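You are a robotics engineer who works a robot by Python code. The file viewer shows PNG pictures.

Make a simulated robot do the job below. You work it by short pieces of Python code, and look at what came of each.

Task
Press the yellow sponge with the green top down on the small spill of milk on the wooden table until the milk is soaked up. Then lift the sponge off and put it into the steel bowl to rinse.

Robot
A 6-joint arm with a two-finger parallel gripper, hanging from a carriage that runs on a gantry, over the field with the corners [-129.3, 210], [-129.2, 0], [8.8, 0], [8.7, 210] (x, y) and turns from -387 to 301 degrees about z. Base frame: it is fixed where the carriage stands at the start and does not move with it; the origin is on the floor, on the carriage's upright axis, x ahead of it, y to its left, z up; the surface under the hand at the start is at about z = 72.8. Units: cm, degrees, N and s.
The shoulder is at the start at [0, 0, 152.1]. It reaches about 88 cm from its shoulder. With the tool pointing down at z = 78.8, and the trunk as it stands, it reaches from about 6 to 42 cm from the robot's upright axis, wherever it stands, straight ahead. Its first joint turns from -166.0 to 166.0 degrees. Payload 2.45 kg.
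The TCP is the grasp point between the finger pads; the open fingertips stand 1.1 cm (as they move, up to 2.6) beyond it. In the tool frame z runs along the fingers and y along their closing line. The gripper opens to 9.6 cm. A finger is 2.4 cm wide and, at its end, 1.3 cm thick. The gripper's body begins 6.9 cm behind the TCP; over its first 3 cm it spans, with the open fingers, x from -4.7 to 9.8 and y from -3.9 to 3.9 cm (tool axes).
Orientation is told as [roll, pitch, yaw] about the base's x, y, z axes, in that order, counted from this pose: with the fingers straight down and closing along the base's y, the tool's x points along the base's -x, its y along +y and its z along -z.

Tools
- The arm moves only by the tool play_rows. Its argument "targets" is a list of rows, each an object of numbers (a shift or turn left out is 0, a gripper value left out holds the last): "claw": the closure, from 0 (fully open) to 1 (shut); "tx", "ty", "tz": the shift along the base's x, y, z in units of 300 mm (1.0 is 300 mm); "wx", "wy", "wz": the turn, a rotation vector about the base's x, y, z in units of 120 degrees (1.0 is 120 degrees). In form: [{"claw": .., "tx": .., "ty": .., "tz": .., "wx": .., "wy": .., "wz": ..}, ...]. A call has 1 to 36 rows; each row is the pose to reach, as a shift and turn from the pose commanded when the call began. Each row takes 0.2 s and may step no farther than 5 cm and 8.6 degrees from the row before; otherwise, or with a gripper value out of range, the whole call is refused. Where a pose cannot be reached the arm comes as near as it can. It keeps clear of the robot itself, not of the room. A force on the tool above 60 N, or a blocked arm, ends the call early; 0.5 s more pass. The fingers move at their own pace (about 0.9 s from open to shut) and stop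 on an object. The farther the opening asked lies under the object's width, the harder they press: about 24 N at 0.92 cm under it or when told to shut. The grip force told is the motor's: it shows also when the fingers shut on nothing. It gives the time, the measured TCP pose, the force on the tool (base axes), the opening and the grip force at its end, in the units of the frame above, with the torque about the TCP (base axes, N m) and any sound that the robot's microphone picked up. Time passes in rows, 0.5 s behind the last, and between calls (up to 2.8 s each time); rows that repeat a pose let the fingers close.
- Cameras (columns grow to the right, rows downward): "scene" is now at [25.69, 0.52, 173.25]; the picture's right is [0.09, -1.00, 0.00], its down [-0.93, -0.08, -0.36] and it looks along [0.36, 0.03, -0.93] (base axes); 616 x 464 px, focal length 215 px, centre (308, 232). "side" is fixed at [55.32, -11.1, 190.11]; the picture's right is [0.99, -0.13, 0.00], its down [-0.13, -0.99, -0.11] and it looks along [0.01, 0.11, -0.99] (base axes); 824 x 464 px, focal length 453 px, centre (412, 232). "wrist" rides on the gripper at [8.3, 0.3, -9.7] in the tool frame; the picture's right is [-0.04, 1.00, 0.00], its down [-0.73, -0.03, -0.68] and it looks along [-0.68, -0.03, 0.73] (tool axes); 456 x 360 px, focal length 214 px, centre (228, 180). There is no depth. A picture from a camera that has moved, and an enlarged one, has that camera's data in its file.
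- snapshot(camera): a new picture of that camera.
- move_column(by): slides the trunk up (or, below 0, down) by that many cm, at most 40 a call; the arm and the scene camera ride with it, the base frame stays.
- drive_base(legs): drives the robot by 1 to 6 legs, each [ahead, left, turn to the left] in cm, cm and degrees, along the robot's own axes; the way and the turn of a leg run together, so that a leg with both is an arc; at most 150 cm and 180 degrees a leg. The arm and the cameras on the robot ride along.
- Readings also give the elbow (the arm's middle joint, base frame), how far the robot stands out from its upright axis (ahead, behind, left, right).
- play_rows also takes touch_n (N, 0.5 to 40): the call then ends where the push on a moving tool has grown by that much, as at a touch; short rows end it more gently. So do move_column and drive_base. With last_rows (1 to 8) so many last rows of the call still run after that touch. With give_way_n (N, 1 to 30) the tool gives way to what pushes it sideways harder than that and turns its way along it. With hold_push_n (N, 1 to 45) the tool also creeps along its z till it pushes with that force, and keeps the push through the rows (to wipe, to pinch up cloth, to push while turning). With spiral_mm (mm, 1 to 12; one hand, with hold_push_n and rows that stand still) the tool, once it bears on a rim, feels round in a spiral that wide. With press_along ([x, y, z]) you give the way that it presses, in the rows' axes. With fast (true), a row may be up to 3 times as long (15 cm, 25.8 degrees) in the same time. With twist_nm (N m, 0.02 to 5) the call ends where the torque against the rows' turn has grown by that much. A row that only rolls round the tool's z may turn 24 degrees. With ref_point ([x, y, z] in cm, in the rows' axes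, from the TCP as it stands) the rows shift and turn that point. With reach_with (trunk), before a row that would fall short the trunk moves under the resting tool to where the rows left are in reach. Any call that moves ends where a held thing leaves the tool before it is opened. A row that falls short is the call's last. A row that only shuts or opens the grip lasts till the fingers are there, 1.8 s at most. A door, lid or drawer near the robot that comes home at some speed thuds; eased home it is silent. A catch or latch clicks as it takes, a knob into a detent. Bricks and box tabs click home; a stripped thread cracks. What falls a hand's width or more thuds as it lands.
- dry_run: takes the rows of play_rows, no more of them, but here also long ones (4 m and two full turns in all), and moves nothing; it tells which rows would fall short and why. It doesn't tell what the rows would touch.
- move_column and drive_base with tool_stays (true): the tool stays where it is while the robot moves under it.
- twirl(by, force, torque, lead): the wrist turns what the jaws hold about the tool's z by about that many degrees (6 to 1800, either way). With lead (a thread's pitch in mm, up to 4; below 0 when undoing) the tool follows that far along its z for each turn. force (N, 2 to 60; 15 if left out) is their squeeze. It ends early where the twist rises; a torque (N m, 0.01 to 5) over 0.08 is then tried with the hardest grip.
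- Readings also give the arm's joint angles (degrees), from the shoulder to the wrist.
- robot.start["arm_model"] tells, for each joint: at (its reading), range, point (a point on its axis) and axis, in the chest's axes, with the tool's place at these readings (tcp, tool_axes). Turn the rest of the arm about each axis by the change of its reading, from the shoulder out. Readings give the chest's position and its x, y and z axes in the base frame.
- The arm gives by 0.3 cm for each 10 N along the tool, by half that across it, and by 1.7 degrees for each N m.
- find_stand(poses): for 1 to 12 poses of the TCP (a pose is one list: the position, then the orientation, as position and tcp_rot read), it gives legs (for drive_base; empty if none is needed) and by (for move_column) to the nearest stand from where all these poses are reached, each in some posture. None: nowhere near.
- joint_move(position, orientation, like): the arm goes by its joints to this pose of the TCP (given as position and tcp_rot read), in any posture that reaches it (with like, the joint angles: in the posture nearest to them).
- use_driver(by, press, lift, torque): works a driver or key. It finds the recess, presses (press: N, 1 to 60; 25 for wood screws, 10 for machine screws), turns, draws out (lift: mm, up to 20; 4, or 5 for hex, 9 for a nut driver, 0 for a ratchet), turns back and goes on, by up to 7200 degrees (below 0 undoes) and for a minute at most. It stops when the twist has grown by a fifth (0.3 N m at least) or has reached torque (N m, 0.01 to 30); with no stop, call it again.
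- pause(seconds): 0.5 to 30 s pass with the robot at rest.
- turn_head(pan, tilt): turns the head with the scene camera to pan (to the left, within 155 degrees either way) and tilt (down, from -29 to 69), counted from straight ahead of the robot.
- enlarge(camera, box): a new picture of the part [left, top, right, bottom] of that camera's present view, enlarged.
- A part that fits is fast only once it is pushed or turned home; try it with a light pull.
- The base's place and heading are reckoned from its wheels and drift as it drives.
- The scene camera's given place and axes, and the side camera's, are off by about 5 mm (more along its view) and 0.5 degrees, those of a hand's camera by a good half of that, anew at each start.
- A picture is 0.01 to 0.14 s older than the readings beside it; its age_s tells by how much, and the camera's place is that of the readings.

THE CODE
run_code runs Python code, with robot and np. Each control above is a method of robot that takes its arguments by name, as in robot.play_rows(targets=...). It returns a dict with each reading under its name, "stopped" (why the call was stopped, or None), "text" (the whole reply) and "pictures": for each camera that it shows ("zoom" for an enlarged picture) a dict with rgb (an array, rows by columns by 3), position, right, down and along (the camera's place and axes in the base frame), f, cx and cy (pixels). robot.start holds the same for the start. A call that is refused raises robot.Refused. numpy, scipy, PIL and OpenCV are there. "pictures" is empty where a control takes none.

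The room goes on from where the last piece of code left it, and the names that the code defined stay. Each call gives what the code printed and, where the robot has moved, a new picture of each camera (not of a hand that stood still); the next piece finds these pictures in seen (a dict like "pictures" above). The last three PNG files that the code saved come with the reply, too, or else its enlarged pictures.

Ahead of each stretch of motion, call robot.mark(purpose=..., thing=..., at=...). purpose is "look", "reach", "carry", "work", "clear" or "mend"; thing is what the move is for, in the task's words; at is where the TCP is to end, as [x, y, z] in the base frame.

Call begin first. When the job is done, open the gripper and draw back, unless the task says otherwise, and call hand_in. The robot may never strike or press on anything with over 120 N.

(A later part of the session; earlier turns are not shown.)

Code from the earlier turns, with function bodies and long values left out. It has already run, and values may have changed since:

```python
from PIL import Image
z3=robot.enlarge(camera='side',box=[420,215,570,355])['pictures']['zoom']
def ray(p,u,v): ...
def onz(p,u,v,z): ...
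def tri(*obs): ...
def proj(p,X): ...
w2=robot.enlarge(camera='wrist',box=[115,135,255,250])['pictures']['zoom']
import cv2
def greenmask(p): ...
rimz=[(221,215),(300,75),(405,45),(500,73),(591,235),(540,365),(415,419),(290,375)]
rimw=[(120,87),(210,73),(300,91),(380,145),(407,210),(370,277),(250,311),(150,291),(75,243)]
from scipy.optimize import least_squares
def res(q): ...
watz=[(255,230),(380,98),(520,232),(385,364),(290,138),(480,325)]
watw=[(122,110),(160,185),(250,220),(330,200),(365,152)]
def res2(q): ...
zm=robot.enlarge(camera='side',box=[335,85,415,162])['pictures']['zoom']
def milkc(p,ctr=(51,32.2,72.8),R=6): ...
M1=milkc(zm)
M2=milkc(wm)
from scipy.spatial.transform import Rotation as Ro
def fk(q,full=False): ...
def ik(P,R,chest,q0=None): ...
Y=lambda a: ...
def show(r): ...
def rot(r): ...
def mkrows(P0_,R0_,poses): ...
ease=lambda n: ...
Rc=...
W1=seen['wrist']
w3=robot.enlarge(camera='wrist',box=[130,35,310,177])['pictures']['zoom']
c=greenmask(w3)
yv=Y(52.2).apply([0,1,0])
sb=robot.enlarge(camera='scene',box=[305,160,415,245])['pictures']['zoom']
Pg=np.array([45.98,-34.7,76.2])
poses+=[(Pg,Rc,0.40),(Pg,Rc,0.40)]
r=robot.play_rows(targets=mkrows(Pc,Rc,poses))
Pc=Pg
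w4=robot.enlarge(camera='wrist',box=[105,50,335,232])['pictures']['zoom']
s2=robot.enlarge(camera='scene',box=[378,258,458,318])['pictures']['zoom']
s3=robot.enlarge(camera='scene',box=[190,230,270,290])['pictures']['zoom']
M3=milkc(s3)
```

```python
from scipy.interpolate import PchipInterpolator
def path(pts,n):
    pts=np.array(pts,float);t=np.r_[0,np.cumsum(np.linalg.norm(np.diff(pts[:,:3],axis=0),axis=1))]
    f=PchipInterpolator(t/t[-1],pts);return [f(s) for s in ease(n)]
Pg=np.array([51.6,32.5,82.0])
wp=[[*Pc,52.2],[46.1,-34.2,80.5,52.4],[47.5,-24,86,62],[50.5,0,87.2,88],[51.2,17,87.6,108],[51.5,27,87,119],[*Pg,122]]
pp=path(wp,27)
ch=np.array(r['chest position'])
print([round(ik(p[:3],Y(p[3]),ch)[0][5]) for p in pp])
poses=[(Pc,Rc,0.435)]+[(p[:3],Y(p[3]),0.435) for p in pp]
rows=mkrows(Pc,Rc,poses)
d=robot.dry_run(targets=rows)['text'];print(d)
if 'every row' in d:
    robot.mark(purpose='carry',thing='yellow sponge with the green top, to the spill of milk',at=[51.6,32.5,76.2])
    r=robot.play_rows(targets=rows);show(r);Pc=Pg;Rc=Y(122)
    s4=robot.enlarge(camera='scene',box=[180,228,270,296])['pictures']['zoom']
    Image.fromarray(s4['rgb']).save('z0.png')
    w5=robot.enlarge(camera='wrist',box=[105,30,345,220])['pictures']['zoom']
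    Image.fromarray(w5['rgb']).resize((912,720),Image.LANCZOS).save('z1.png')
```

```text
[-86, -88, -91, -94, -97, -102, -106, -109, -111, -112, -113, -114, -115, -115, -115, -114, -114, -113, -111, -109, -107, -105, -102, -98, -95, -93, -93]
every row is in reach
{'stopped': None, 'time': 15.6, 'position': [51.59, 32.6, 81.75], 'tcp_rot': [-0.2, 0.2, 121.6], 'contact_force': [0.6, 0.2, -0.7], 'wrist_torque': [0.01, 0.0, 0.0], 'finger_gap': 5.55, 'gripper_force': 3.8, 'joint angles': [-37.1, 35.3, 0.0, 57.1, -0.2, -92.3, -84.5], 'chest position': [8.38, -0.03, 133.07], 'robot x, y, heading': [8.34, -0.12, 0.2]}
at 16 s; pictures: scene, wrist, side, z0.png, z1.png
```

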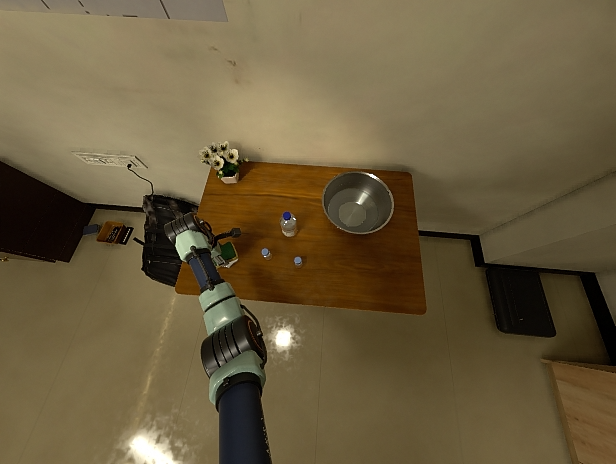

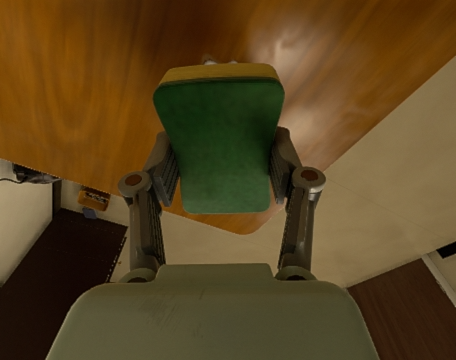

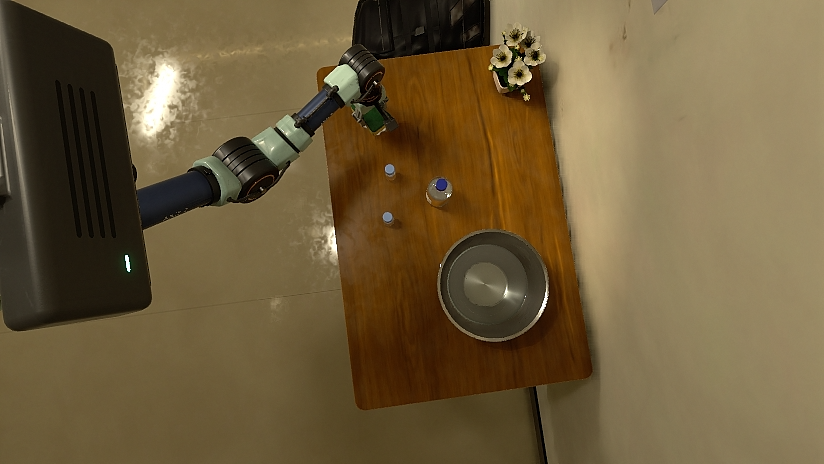

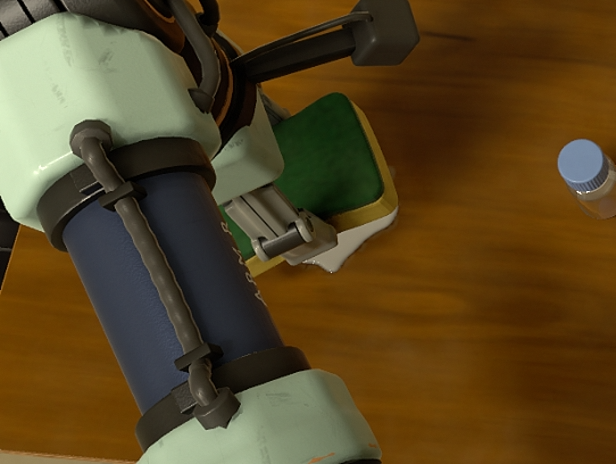

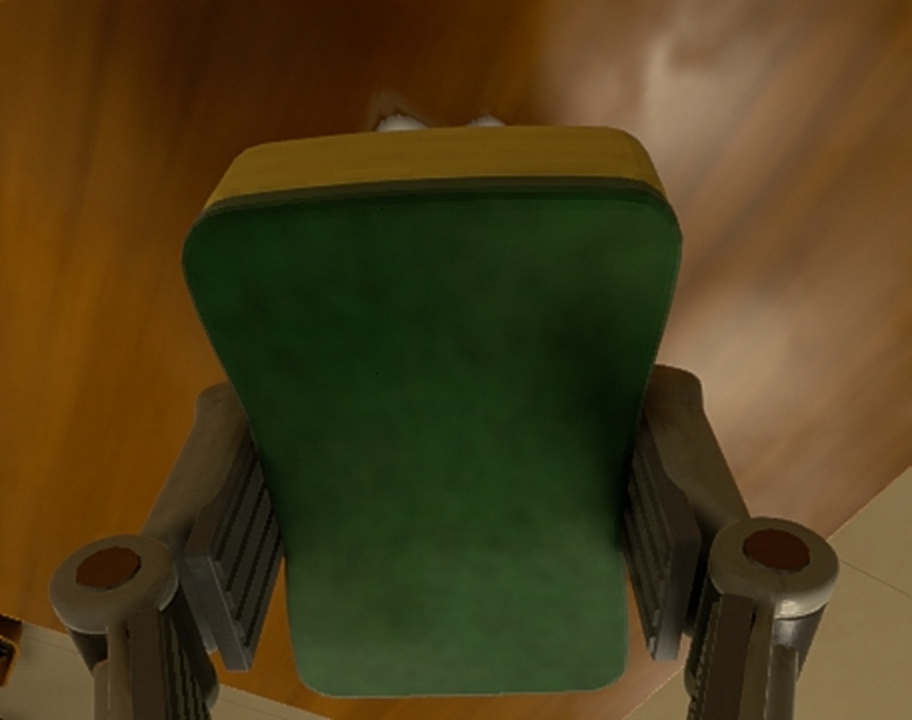

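```python
def corr(p):
    q=dict(p);q['position']=p['position']+0.33*p['right']+0.3*p['down']+0.4*p['along'];return q
a=np.radians(122);e1=np.array([np.cos(a),np.sin(a)]);e2=np.array([-np.sin(a),np.cos(a)])
T=np.array(r['position'])
for nm,p in (('raw',w5),('corr',corr(w5))):
    L=[onz(p,398/2,114/2,72.8),onz(p,488/2,116/2,72.8)]
    Ls=[onz(zm,474,275,72.8),onz(zm,436,299,72.8)]
    off=np.mean(np.array(L)-np.array(Ls),0)[:2]
    c=greenmask(w5);P=np.array([onz(p,u+.5,v+.5,T[2]-0.25)[:2] for u,v in c],np.float32)
    print(nm,np.array(L)-np.array(Ls),'milk centre',np.array([50.75,31.89])+off,'sponge',cv2.minAreaRect(P))
    b=[onz(p,245/2,149/2,T[2]-3.25),onz(p,635/2,135/2,T[2]-3.25),onz(p,440/2,129/2,T[2]-3.25)]
    print([((x-T)[:2]@e1,(x-T)[:2]@e2) for x in b])
z4=robot.enlarge(camera='side',box=[335,75,415,152])['pictures']['zoom']
im=z4['rgb'].copy()
cv2.polylines(im,[np.array([proj(z4,[x,y,T[2]-0.25]) for x,y in M1]).astype(np.int32)],True,(255,0,0),1)
Image.fromarray(im).save('z0.png')
im=s4['rgb'].copy()
cv2.polylines(im,[np.array([proj(s4,[x,y,T[2]-0.25]) for x,y in M3]).astype(np.int32)],True,(255,0,0),1)
Image.fromarray(im).save('z1.png')
```

```text
raw [[1.32 0.34 0.  ]
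 [1.48 0.33 0.  ]] milk centre [52.15 32.23] sponge ((51.947288513183594, 32.31450653076172), (6.205775737762451, 9.441301345825195), 32.037174224853516)
[(np.float64(-4.9073088936739655), np.float64(-2.9820933867082773)), (np.float64(-4.837319197533193), np.float64(2.782203014234438)), (np.float64(-5.04562462555449), np.float64(-0.06989479852189036))]
corr [[0.8  0.59 0.  ]
 [0.96 0.58 0.  ]] milk centre [51.63 32.47] sponge ((51.45200729370117, 32.516571044921875), (6.148697376251221, 9.35445785522461), 32.03718566894531)
[(np.float64(-4.425127727839467), np.float64(-2.650552346718273)), (np.float64(-4.355633821543933), np.float64(3.0729111919874894)), (np.float64(-4.562463664991852), np.float64(0.24101694077173544))]
at 16 s; pictures: z0.png, z1.png
```

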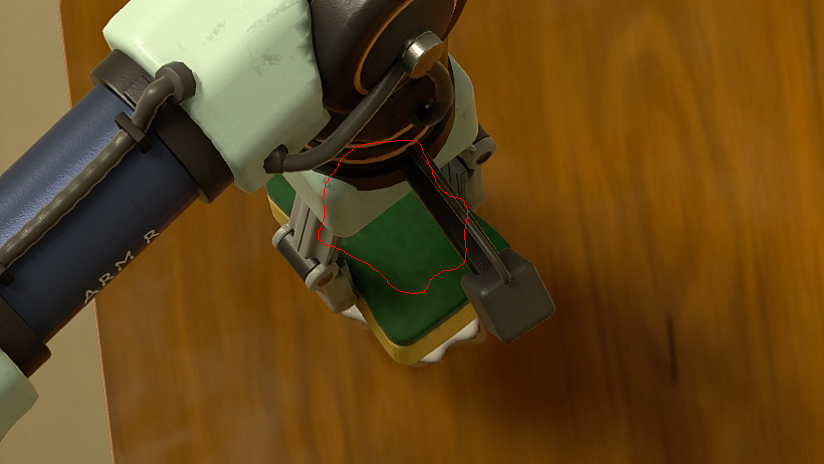

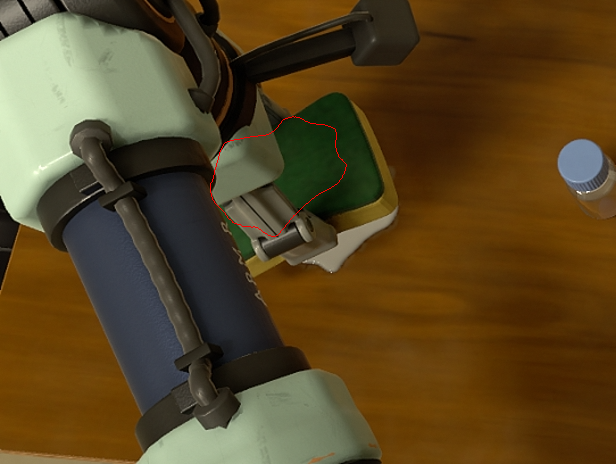

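```python
Pg=np.array([51.72,32.5,75.75])
robot.mark(purpose='work',thing='press the sponge on the spill of milk',at=Pg.tolist())
zs=[81,79.5,78,77,76.5,76.2,76.0,75.85,75.75,75.75,75.75]
poses=[([Pg[0],Pg[1],z],Rc,None) for z in zs]
r=robot.play_rows(targets=mkrows(Pc,Rc,poses),touch_n=7);print(r['text'])
s4=robot.enlarge(camera='scene',box=[180,228,270,296])['pictures']['zoom']
Image.fromarray(s4['rgb']).save('z0.png')
w5=robot.enlarge(camera='wrist',box=[105,30,345,220])['pictures']['zoom']
Image.fromarray(w5['rgb']).resize((912,720),Image.LANCZOS).save('z1.png')
z4=robot.enlarge(camera='side',box=[335,75,415,152])['pictures']['zoom']
Image.fromarray(z4['rgb']).save('z2.png')
```

```text
time: 19.2
position: [51.71, 32.58, 75.73]
tcp_rot: [-0.2, 0.3, 121.6]
contact_force: [-0.3, -1.3, 4.9]
mean force: [-0.55, -0.92, 5.95]
wrist_torque: [0.02, -0.01, -0.01]
finger_gap: 5.62
gripper_force: 5.1
joint angles: [-37.1, 39.0, 0.0, 38.8, -0.2, -77.6, -84.5]
elbow: [28.41, 15.28, 107.92]
joints allow a turn about the tool's z of: [250.0, -80.0]
trunk travel left (down, up): [-28.5, 31.7]
robot x, y, heading: [8.34, -0.12, 0.2]
stands out: [49.5, 9.7, 37.9, 11.0]
chest position: [8.4, -0.04, 133.07]
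chest axes: [[1.0, 0.0, 0.0002], [0.0, 1.0, 0.0], [-0.0002, 0.0, 1.0]]
head pan, tilt: [5.2, 68.8]
at 19 s; pictures: scene, wrist, side, z0.png, z1.png, z2.png
```

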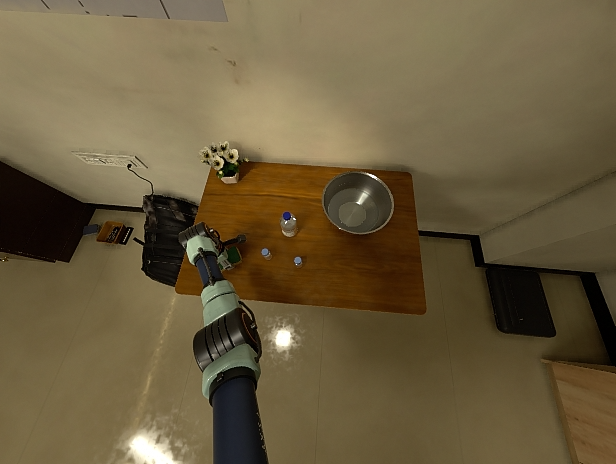

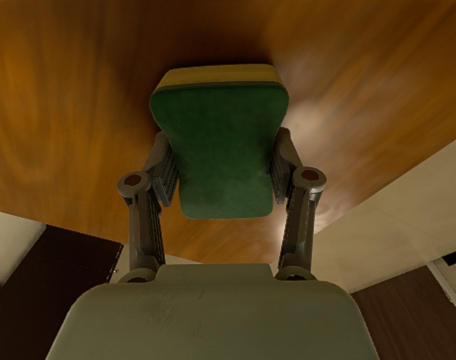

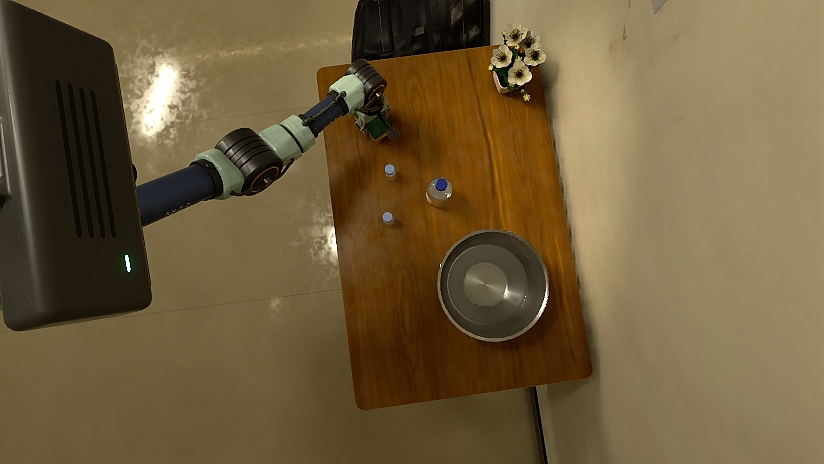

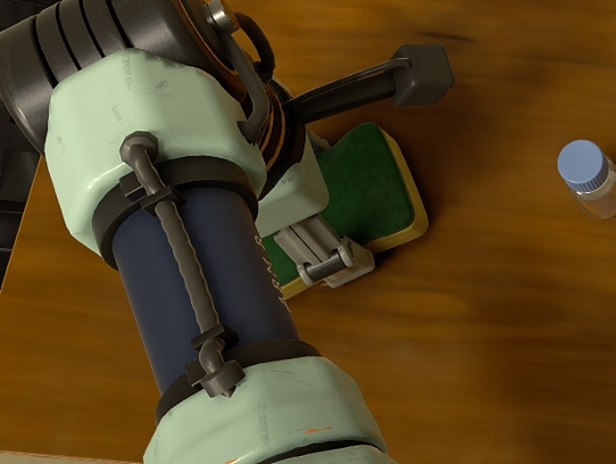

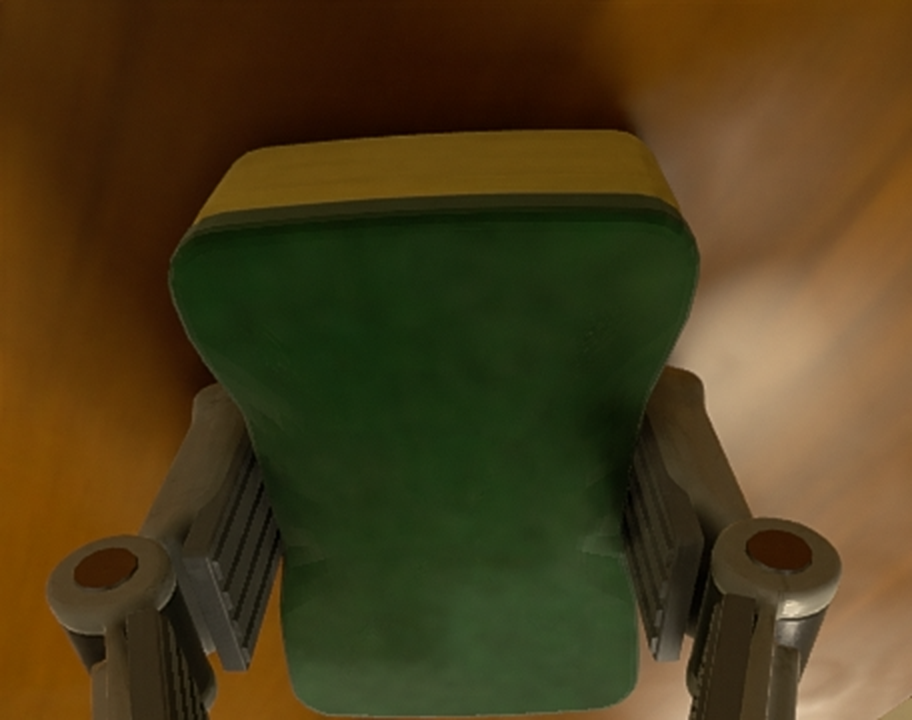

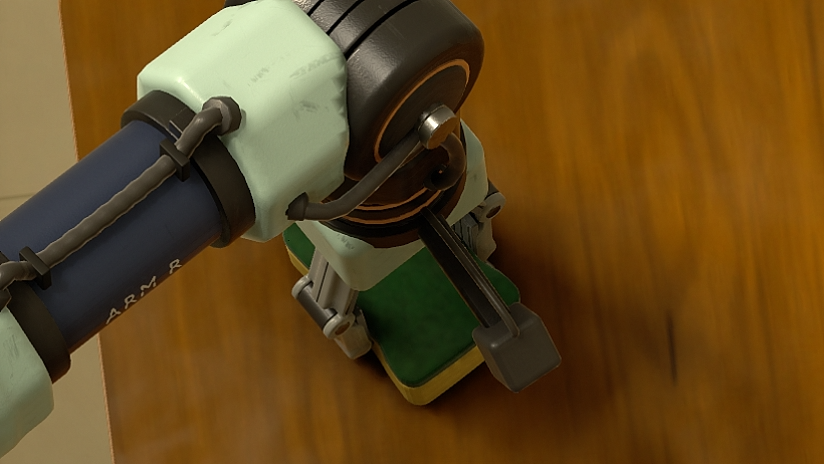

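```python
Pc=Pg.copy()
r=robot.pause(seconds=8);print(r['mean force'],r['position'],r['gripper_force'])
Pg=np.array([52.6,31.8,92.5])
robot.mark(purpose='carry',thing='lift the sponge off, toward the steel bowl',at=Pg.tolist())
pp=path([[*Pc,122],[Pc[0],Pc[1],80,122],[*Pg,122]],11)
r=robot.play_rows(targets=mkrows(Pc,Rc,[(p[:3],Rc,None) for p in pp]));show(r);Pc=Pg
s4=robot.enlarge(camera='scene',box=[180,228,270,296])['pictures']['zoom']
z4=robot.enlarge(camera='side',box=[335,75,415,152])['pictures']['zoom']
w5=robot.enlarge(camera='wrist',box=[125,0,315,150])['pictures']['zoom']
Image.fromarray(s4['rgb']).save('z0.png')
Image.fromarray(w5['rgb']).resize((912,720),Image.LANCZOS).save('z1.png')
Image.fromarray(z4['rgb']).save('z2.png')
```

```text
[-0.47, -1.06, 5.81] [51.71, 32.58, 75.73] 5.5
{'stopped': None, 'time': 29.9, 'position': [52.6, 31.83, 92.41], 'tcp_rot': [-0.2, 0.2, 121.6], 'contact_force': [0.0, -0.6, 0.3], 'wrist_torque': [0.0, -0.04, 0.01], 'finger_gap': 5.55, 'gripper_force': 4.1, 'joint angles': [-35.9, 37.7, 0.0, 72.9, -0.1, -110.3, -85.8], 'chest position': [8.38, -0.04, 133.07], 'robot x, y, heading': [8.34, -0.12, 0.2]}
at 30 s; pictures: scene, wrist, side, z0.png, z1.png, z2.png
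```

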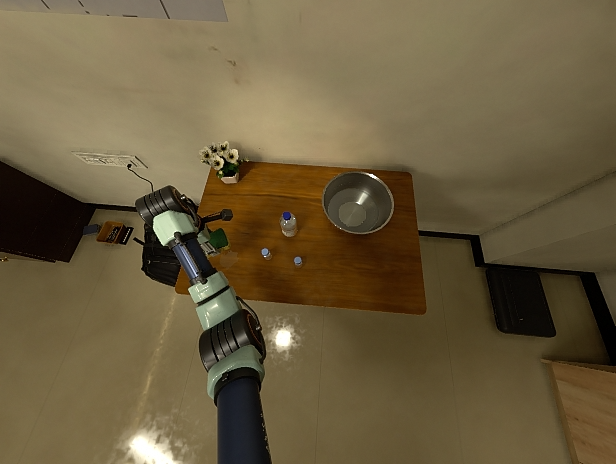

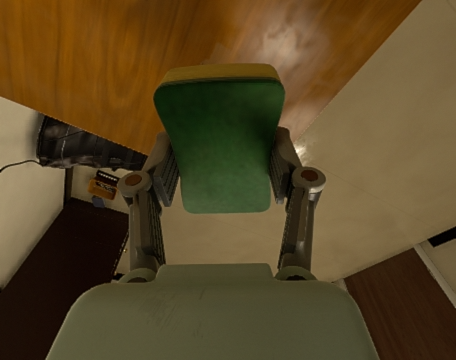

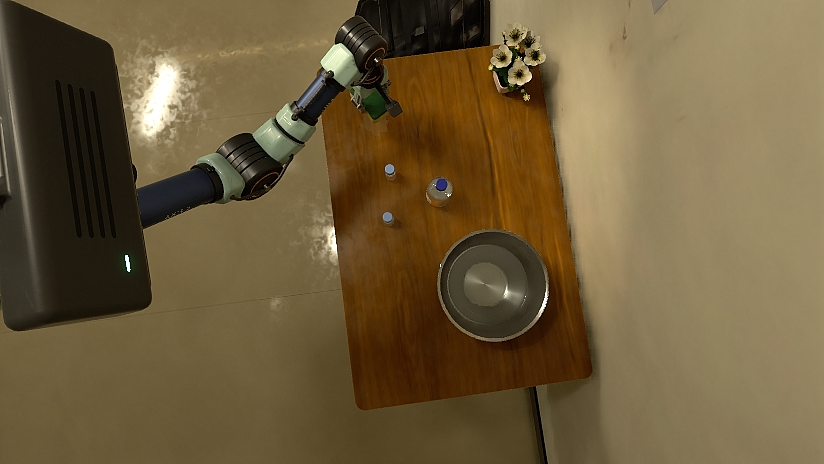

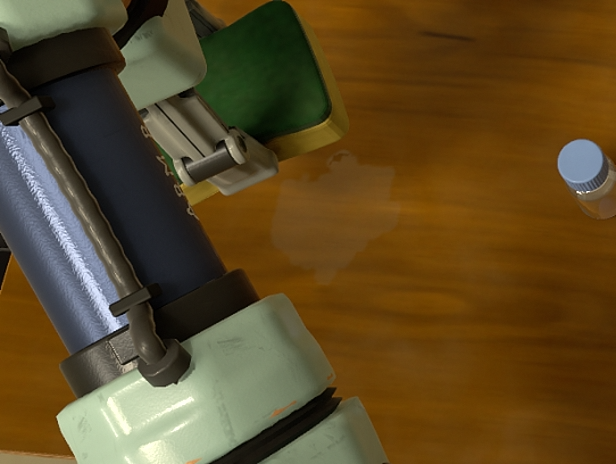

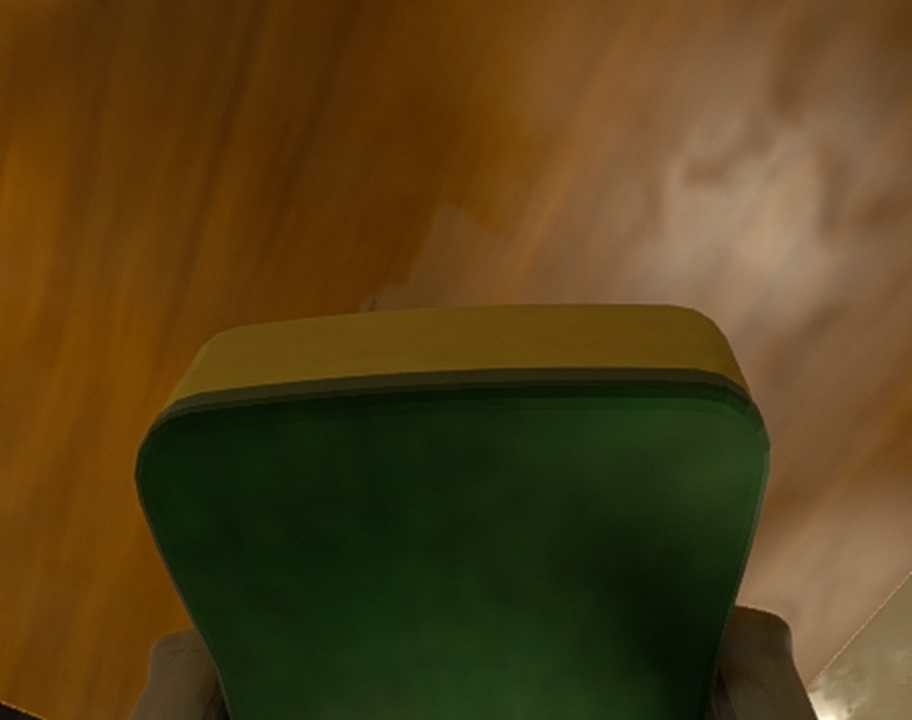

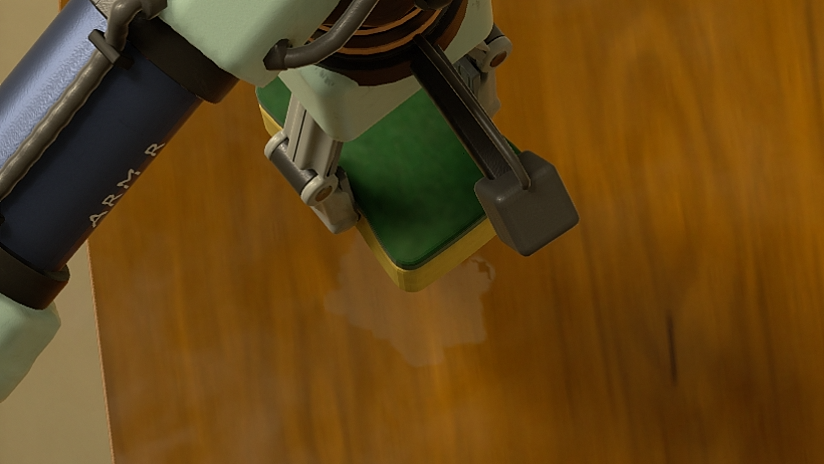

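```python
def avg(cam,box,n=3):
    ps=[robot.enlarge(camera=cam,box=box)['pictures']['zoom'] for _ in range(n)]
    p=dict(ps[0]);p['rgb']=np.mean([q['rgb'] for q in ps],0).astype(np.uint8);return p
s5=avg('scene',[212,246,246,272],1);z5=avg('side',[356,106,394,140],1)
for i,p in enumerate([s5,z5]):
    a=p['rgb'].astype(float);Image.fromarray(np.clip(a*1.8,0,255).astype(np.uint8)).save(f'z{i}.png')
b=s4['rgb'][...,2].astype(float);Image.fromarray(np.clip(b*6,0,255).astype(np.uint8)).resize((1232,928)).save('z2.png')
print('bead',onz(s4,341,158,72.8),onz(z4,484,268,72.8)+[0.88,0.58,0])
```

```text
bead [54.9  33.19 72.8 ] [55.06 33.13 72.8 ]
at 30 s; pictures: z0.png, z1.png, z2.png
```

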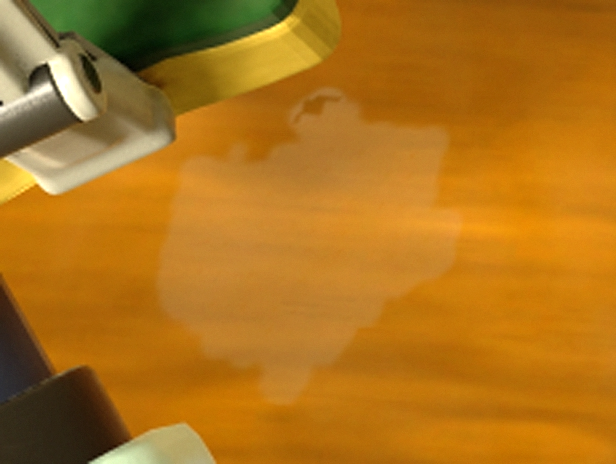

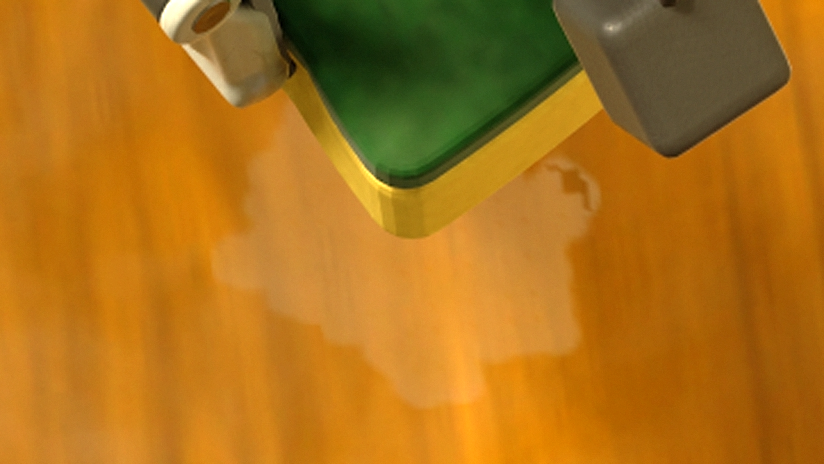

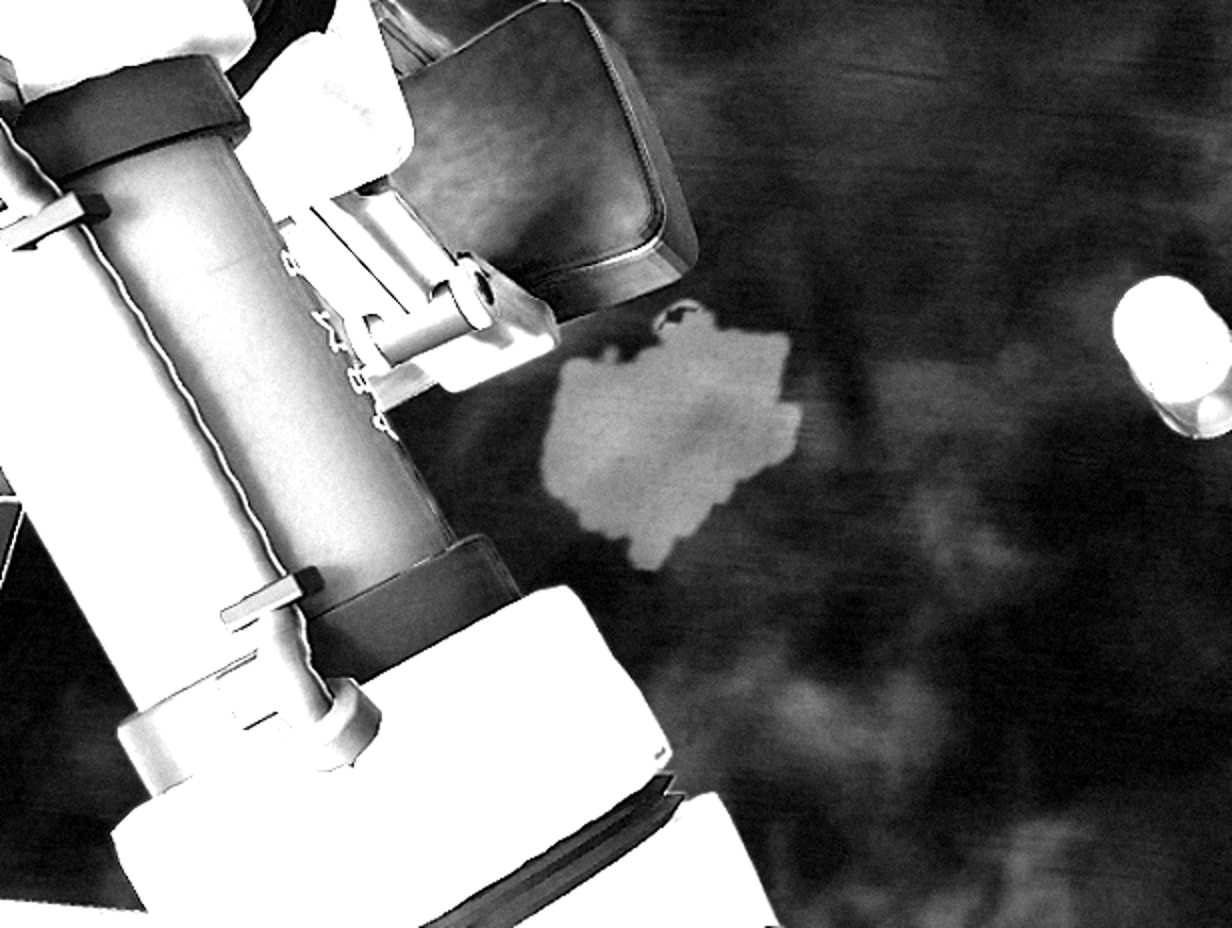

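```python
z3c=dict(z3);z3c['position']=z3['position']+np.array([0.8,0.4,0])
rims=[(100,215),(150,103),(285,59),(400,93),(493,240),(440,355),(315,405),(180,365)]
wats=[(134,275),(250,157),(410,295),(350,195),(170,192)]
def fit(obs,x0):
    f=lambda q:[np.linalg.norm(onz(p,u,v,q[2])[:2]-q[:2])-q[3] for p,pts in obs for u,v in pts]
    o=least_squares(f,x0);return o.x,np.abs(o.fun).max()
rim=fit([(z3c,rimz),(corr(w2),rimw),(sb,rims)],[74,-14,85,13]);print('rim',rim)
print('water',fit([(z3c,watz),(corr(w2),watw),(sb,wats)],[74,-14,77,10]))
print('bottom',tri((z3c,380,230),(sb,264,294)),onz(sb,264,294,73.1))
ch=np.array(r['chest position']);B=rim[0][:2]
u=(B-ch[:2])/np.linalg.norm(B-ch[:2]);ax=np.array([u[1],-u[0],0])
Tl=lambda t:Ro.from_rotvec(ax*np.radians(t))*Y(122)
print('tool z',Tl(12).apply([0,0,-1]))
Pg=np.array([*(B-1.2*u),92.5])
pp=path([[*Pc,0],[56,22,95,3],[61,10.5,96,6],[67.5,-3.5,95,9.5],[*Pg,12]],19)
print([(np.round(q[[3,5]]).tolist(),e) for q,e in (ik(p[:3],Tl(p[3]),ch) for p in pp)])
rows=mkrows(Pc,Rc,[(p[:3],Tl(p[3]),None) for p in pp])
d=robot.dry_run(targets=rows)['text'];print(d)
if 'every row' in d and np.linalg.norm(B-[74.2,-13.8])<1.2 and Tl(12).apply([0,0,-1])[0]>0:
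    robot.mark(purpose='carry',thing='sponge into the steel bowl',at=[float(Pg[0]),float(Pg[1]),79.3])
    r=robot.play_rows(targets=rows);show(r);Pc=Pg;Rc=Tl(12)
    Image.fromarray(robot.enlarge(camera='side',box=[335,85,415,162])['pictures']['zoom']['rgb']).save('z0.png')
    Image.fromarray(robot.enlarge(camera='side',box=[420,215,570,355])['pictures']['zoom']['rgb']).save('z1.png')
    Image.fromarray(robot.enlarge(camera='scene',box=[305,160,415,245])['pictures']['zoom']['rgb']).save('z2.png')
```

```text
rim (array([ 74.73, -13.8 ,  85.07,  12.96]), np.float64(0.3930990495087521))
water (array([ 74.62, -13.73,  77.25,   9.9 ]), np.float64(0.38109085622130223))
bottom (array([ 74.39, -13.82,  74.99]), [0.02, 0.02]) [ 75.34 -14.19  73.1 ]
tool z [ 0.2  -0.04 -0.98]
[([73.0, -111.0], 0.0), ([74.0, -112.0], 0.0), ([77.0, -113.0], 0.0), ([79.0, -114.0], 0.0), ([82.0, -115.0], 0.12), ([84.0, -115.0], 0.42), ([85.0, -115.0], 0.46), ([85.0, -115.0], 0.21), ([85.0, -114.0], 0.0), ([83.0, -112.0], 0.0), ([79.0, -109.0], 0.0), ([75.0, -106.0], 0.0), ([70.0, -102.0], 0.0), ([64.0, -98.0], 0.0), ([57.0, -93.0], 0.0), ([50.0, -89.0], 0.0), ([43.0, -85.0], 0.0), ([39.0, -82.0], 0.0), ([37.0, -81.0], 0.0)]
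would fall short: row 7 (row 7: joint 5 at its end (1 is at the shoulder); short by 3.8 cm and 1.0 degrees; another posture of the arm reaches the last pose; with reach_with the robot looks for a place from which the rows are in reach)
at 30 s; pictures: scene, wrist, side
```

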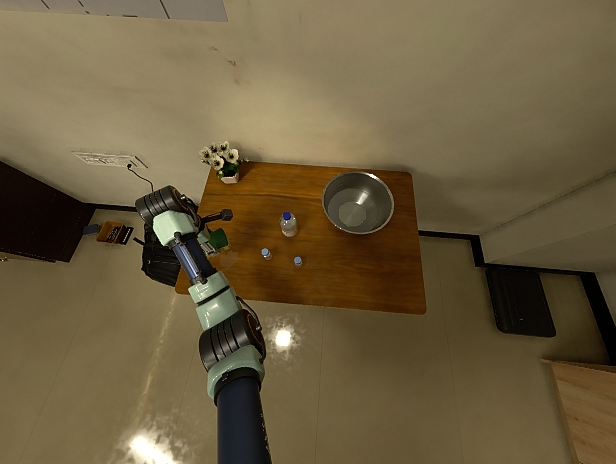

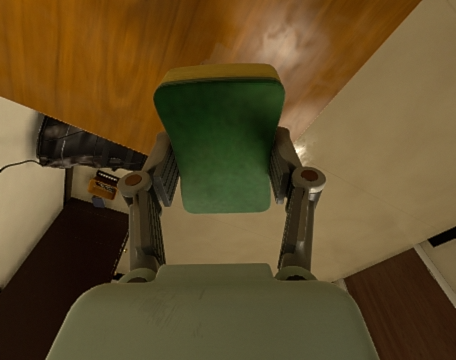

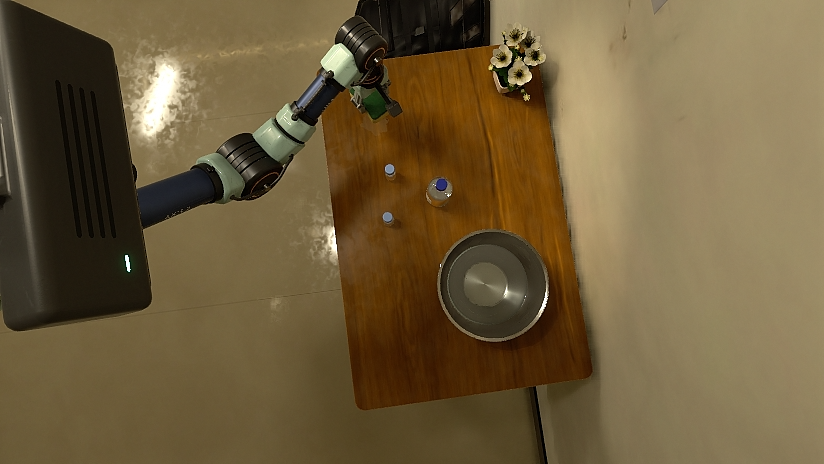

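```python
pp=path([[*Pc,0],[58,22.5,94.8,4],[63.5,11,96,7.5],[69.5,-3,95,10.5],[*Pg,12]],19)
print([(np.round(q[[3,5]]).tolist(),e) for q,e in (ik(p[:3],Tl(p[3]),ch) for p in pp)])
rows=mkrows(Pc,Rc,[(p[:3],Tl(p[3]),None) for p in pp])
d=robot.dry_run(targets=rows)['text'];print(d)
if 'every row' in d:
    robot.mark(purpose='carry',thing='sponge into the steel bowl',at=[float(Pg[0]),float(Pg[1]),79.3])
    r=robot.play_rows(targets=rows);show(r);Pc=Pg;Rc=Tl(12)
    Image.fromarray(robot.enlarge(camera='side',box=[335,85,415,162])['pictures']['zoom']['rgb']).save('z0.png')
    z6=robot.enlarge(camera='side',box=[420,215,570,355])['pictures']['zoom'];Image.fromarray(z6['rgb']).save('z1.png')
    Image.fromarray(robot.enlarge(camera='scene',box=[305,160,415,245])['pictures']['zoom']['rgb']).save('z2.png')
```

```text
[([73.0, -111.0], 0.0), ([73.0, -111.0], 0.0), ([75.0, -111.0], 0.0), ([76.0, -112.0], 0.0), ([77.0, -112.0], 0.0), ([79.0, -112.0], 0.0), ([79.0, -112.0], 0.0), ([80.0, -111.0], 0.0), ([79.0, -110.0], 0.0), ([77.0, -108.0], 0.0), ([74.0, -105.0], 0.0), ([70.0, -102.0], 0.0), ([65.0, -99.0], 0.0), ([59.0, -95.0], 0.0), ([53.0, -91.0], 0.0), ([48.0, -87.0], 0.0), ([42.0, -84.0], 0.0), ([38.0, -82.0], 0.0), ([37.0, -81.0], 0.0)]
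every row is in reach
{'stopped': None, 'time': 34.0, 'position': [73.4, -13.55, 92.41], 'tcp_rot': [-8.8, 8.3, 121.4], 'contact_force': [-0.6, -0.2, -1.1], 'wrist_torque': [0.02, 0.05, -0.01], 'finger_gap': 5.55, 'gripper_force': 4.0, 'joint angles': [11.8, 55.5, 0.0, 37.5, 0.0, -80.9, -133.9], 'chest position': [8.39, -0.04, 133.07], 'robot x, y, heading': [8.34, -0.12, 0.2]}
at 34 s; pictures: scene, wrist, side, z0.png, z1.png, z2.png
```

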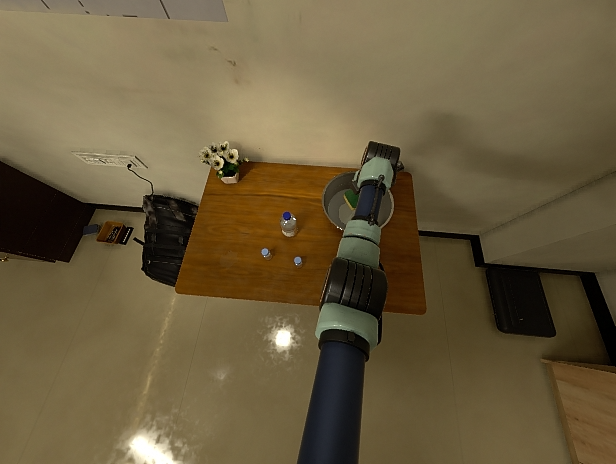

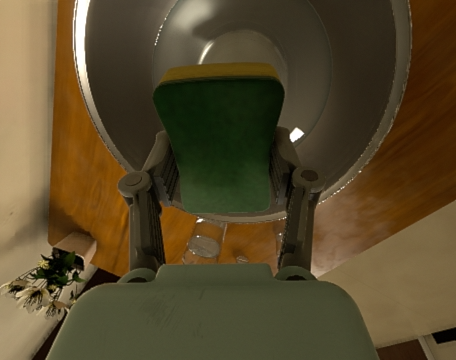

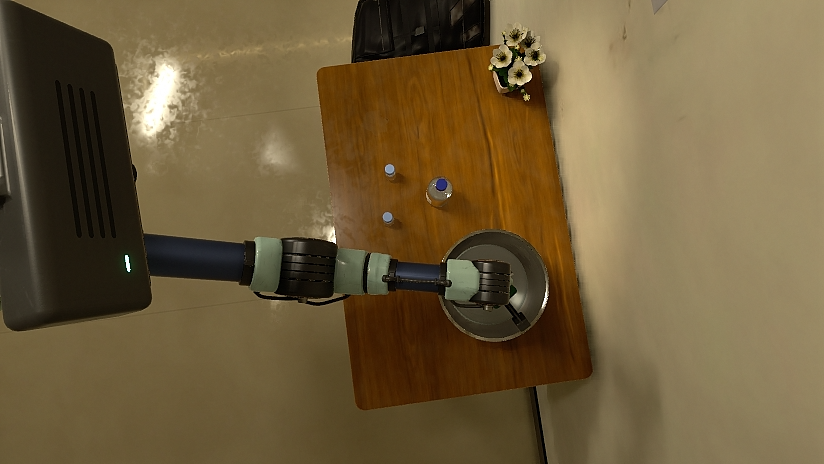

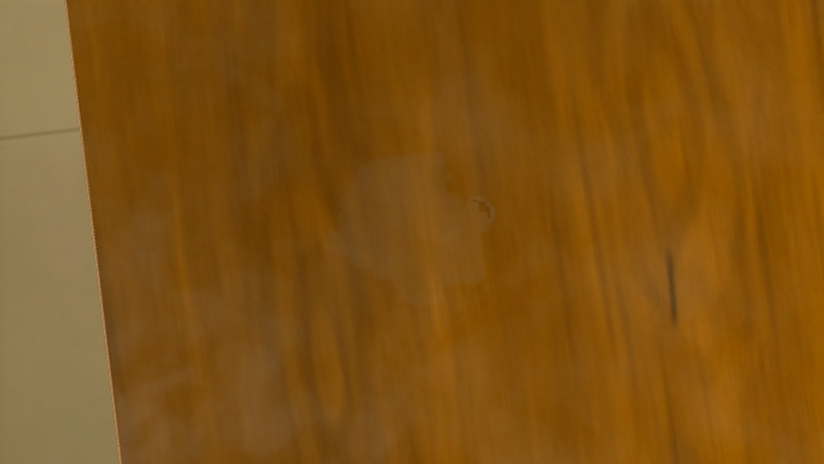

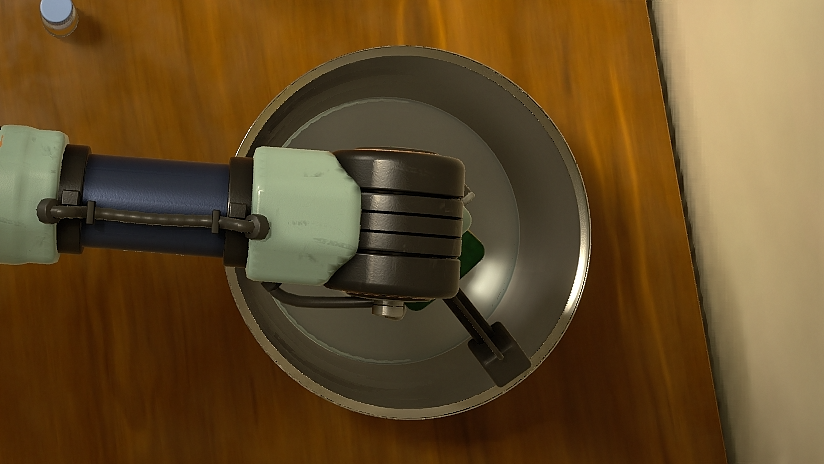

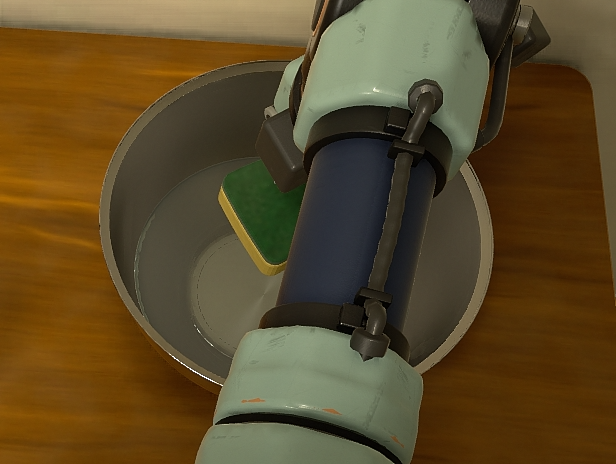

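```python
robot.mark(purpose='carry',thing='sponge into the steel bowl',at=[73.4,-13.55,79.1])
r=robot.move_column(by=-13.3,touch_n=4);print(r['text'])
Image.fromarray(robot.enlarge(camera='side',box=[420,215,570,355])['pictures']['zoom']['rgb']).save('z1.png')
Image.fromarray(robot.enlarge(camera='scene',box=[305,135,435,235])['pictures']['zoom']['rgb']).save('z2.png')
```

```text
time: 43.1
position: [73.63, -13.48, 79.02]
tcp_rot: [-8.8, 8.4, 121.5]
contact_force: [0.6, -0.3, -0.5]
wrist_torque: [0.0, -0.01, -0.03]
finger_gap: 5.55
gripper_force: 3.8
joint angles: [11.7, 55.4, 0.0, 37.6, 0.0, -81.0, -133.8]
elbow: [39.12, -6.37, 102.77]
trunk travel left (down, up): [-15.2, 45.0]
robot x, y, heading: [8.34, -0.12, 0.2]
stands out: [69.5, 9.4, 11.6, 23.0]
chest position: [8.47, -0.03, 119.67]
chest axes: [[1.0, 0.0, 0.0001], [0.0, 1.0, 0.0], [-0.0001, 0.0, 1.0]]
head pan, tilt: [5.2, 68.8]
at 43 s; pictures: scene, wrist, side, z1.png, z2.png
```

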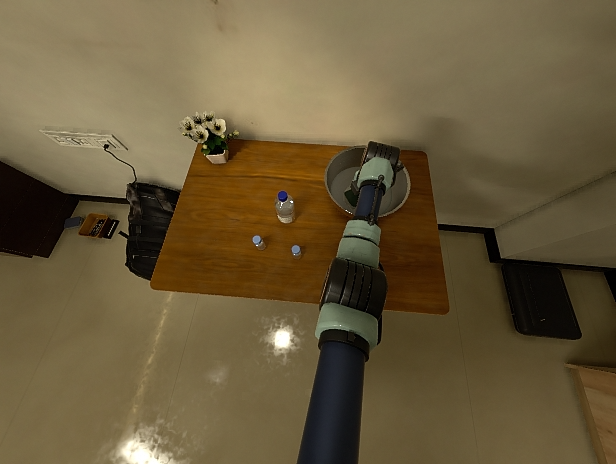

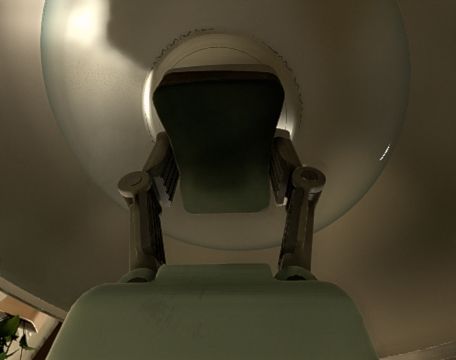

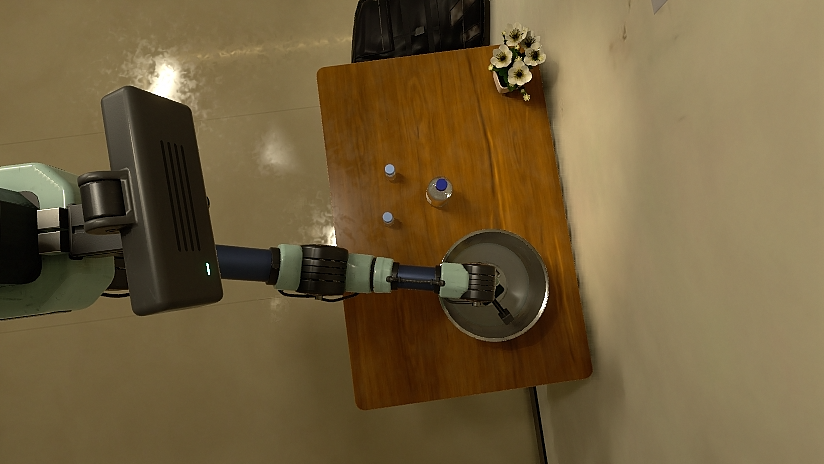

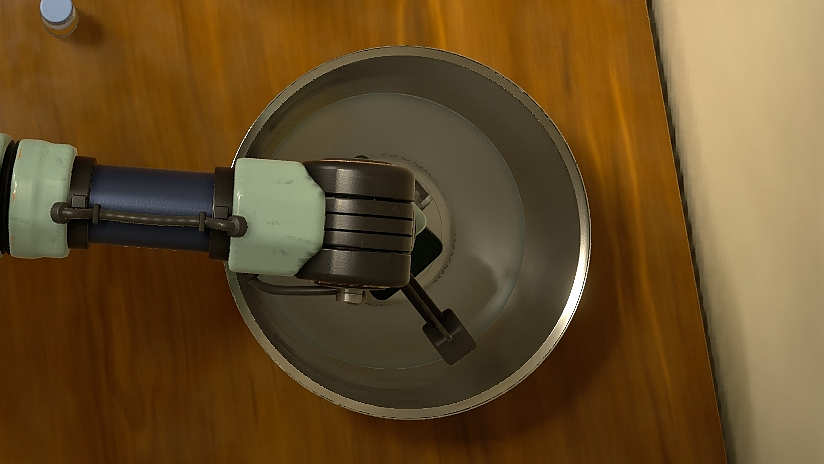

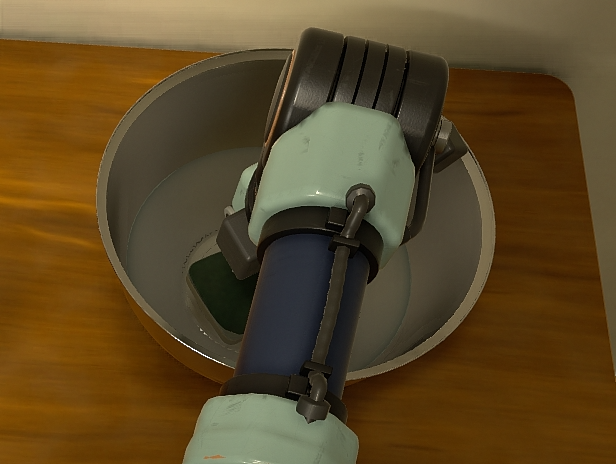

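```python
Pc=np.array(r['position'])
Pg=Pc+np.array([*(-5*u),20])
pp=path([[*Pc,0],[*(Pc+[*(-0.4*u),9]),0],[*Pg,0]],11)
poses=[(Pc,Rc,0.0),(Pc,Rc,0.0)]+[(p[:3],Rc,0.0) for p in pp]
rows=mkrows(Pc,Rc,poses)
d=robot.dry_run(targets=rows)['text'];print(d)
if 'every row' in d:
    robot.mark(purpose='clear',thing='sponge in the steel bowl',at=Pg.tolist())
    r=robot.play_rows(targets=rows);print(r['text'])
    Image.fromarray(robot.enlarge(camera='side',box=[300,20,610,420])['pictures']['zoom']['rgb']).save('z0.png')
    Image.fromarray(robot.enlarge(camera='wrist',box=[110,0,360,197])['pictures']['zoom']['rgb']).resize((912,720),Image.LANCZOS).save('z1.png')
    Image.fromarray(robot.enlarge(camera='scene',box=[305,135,435,235])['pictures']['zoom']['rgb']).save('z2.png')
```

```text
would fall short: row 11, 12, 13 (row 11: joint 5 at its end (1 is at the shoulder); short by 0.5 cm and 0.0 degrees; the last pose is in reach with the trunk moved by 5.0 cm; with reach_with the robot looks for a place from which the rows are in reach)
at 43 s; pictures: scene, wrist, side
```

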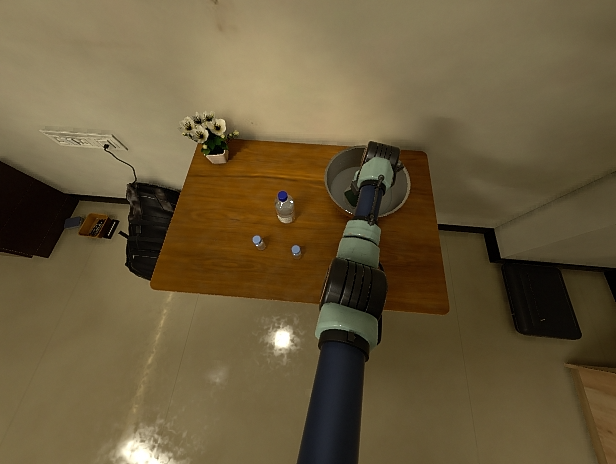

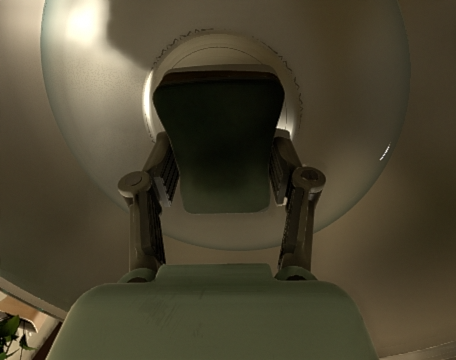

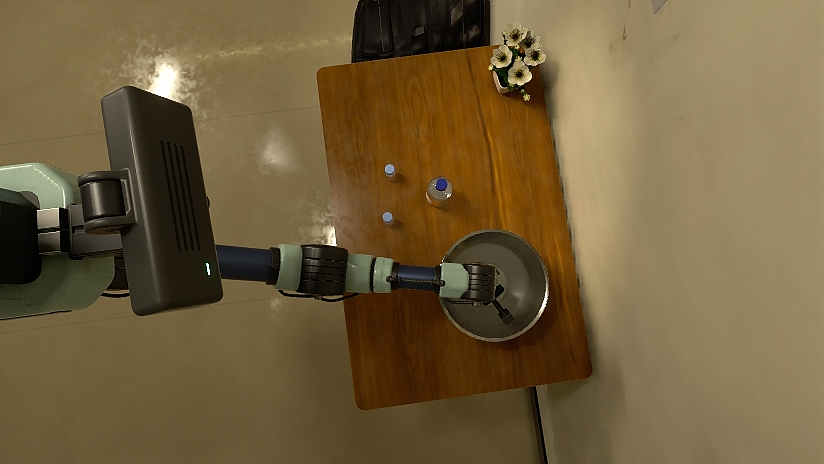

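```python
Pg=Pc+np.array([0,0,20])
poses=[(Pc,Rc,0.0),(Pc,Rc,0.0)]+[(Pc+(Pg-Pc)*s,Rc,0.0) for s in ease(11)]
rows=mkrows(Pc,Rc,poses)
d=robot.dry_run(targets=rows)['text'];print(d)
if 'every row' in d:
    robot.mark(purpose='clear',thing='sponge in the steel bowl',at=Pg.tolist())
    r=robot.play_rows(targets=rows);print(r['text'])
    Image.fromarray(robot.enlarge(camera='side',box=[335,90,475,240])['pictures']['zoom']['rgb']).save('z0.png')
    Image.fromarray(robot.enlarge(camera='wrist',box=[110,0,360,197])['pictures']['zoom']['rgb']).resize((912,720),Image.LANCZOS).save('z1.png')
    Image.fromarray(robot.enlarge(camera='scene',box=[305,135,435,235])['pictures']['zoom']['rgb']).save('z2.png')
```

```text
every row is in reach
time: 46.6
position: [73.44, -13.46, 99.0]
tcp_rot: [-8.7, 8.3, 121.4]
contact_force: [0.7, 0.5, 1.0]
wrist_torque: [-0.01, 0.02, -0.01]
finger_gap: 9.57
gripper_force: 0.0
joint angles: [11.7, 65.5, 0.0, 55.0, -0.1, -108.4, -133.8]
elbow: [41.52, -6.93, 108.39]
joints allow a turn about the tool's z of: [300.0, -30.0]
trunk travel left (down, up): [-15.2, 45.0]
robot x, y, heading: [8.34, -0.12, 0.2]
stands out: [70.9, 9.4, 11.6, 22.9]
chest position: [8.46, -0.03, 119.67]
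chest axes: [[1.0, 0.0, 0.0], [0.0, 1.0, 0.0], [0.0, 0.0, 1.0]]
head pan, tilt: [5.2, 68.8]
at 47 s; pictures: scene, wrist, side, z0.png, z1.png, z2.png
```

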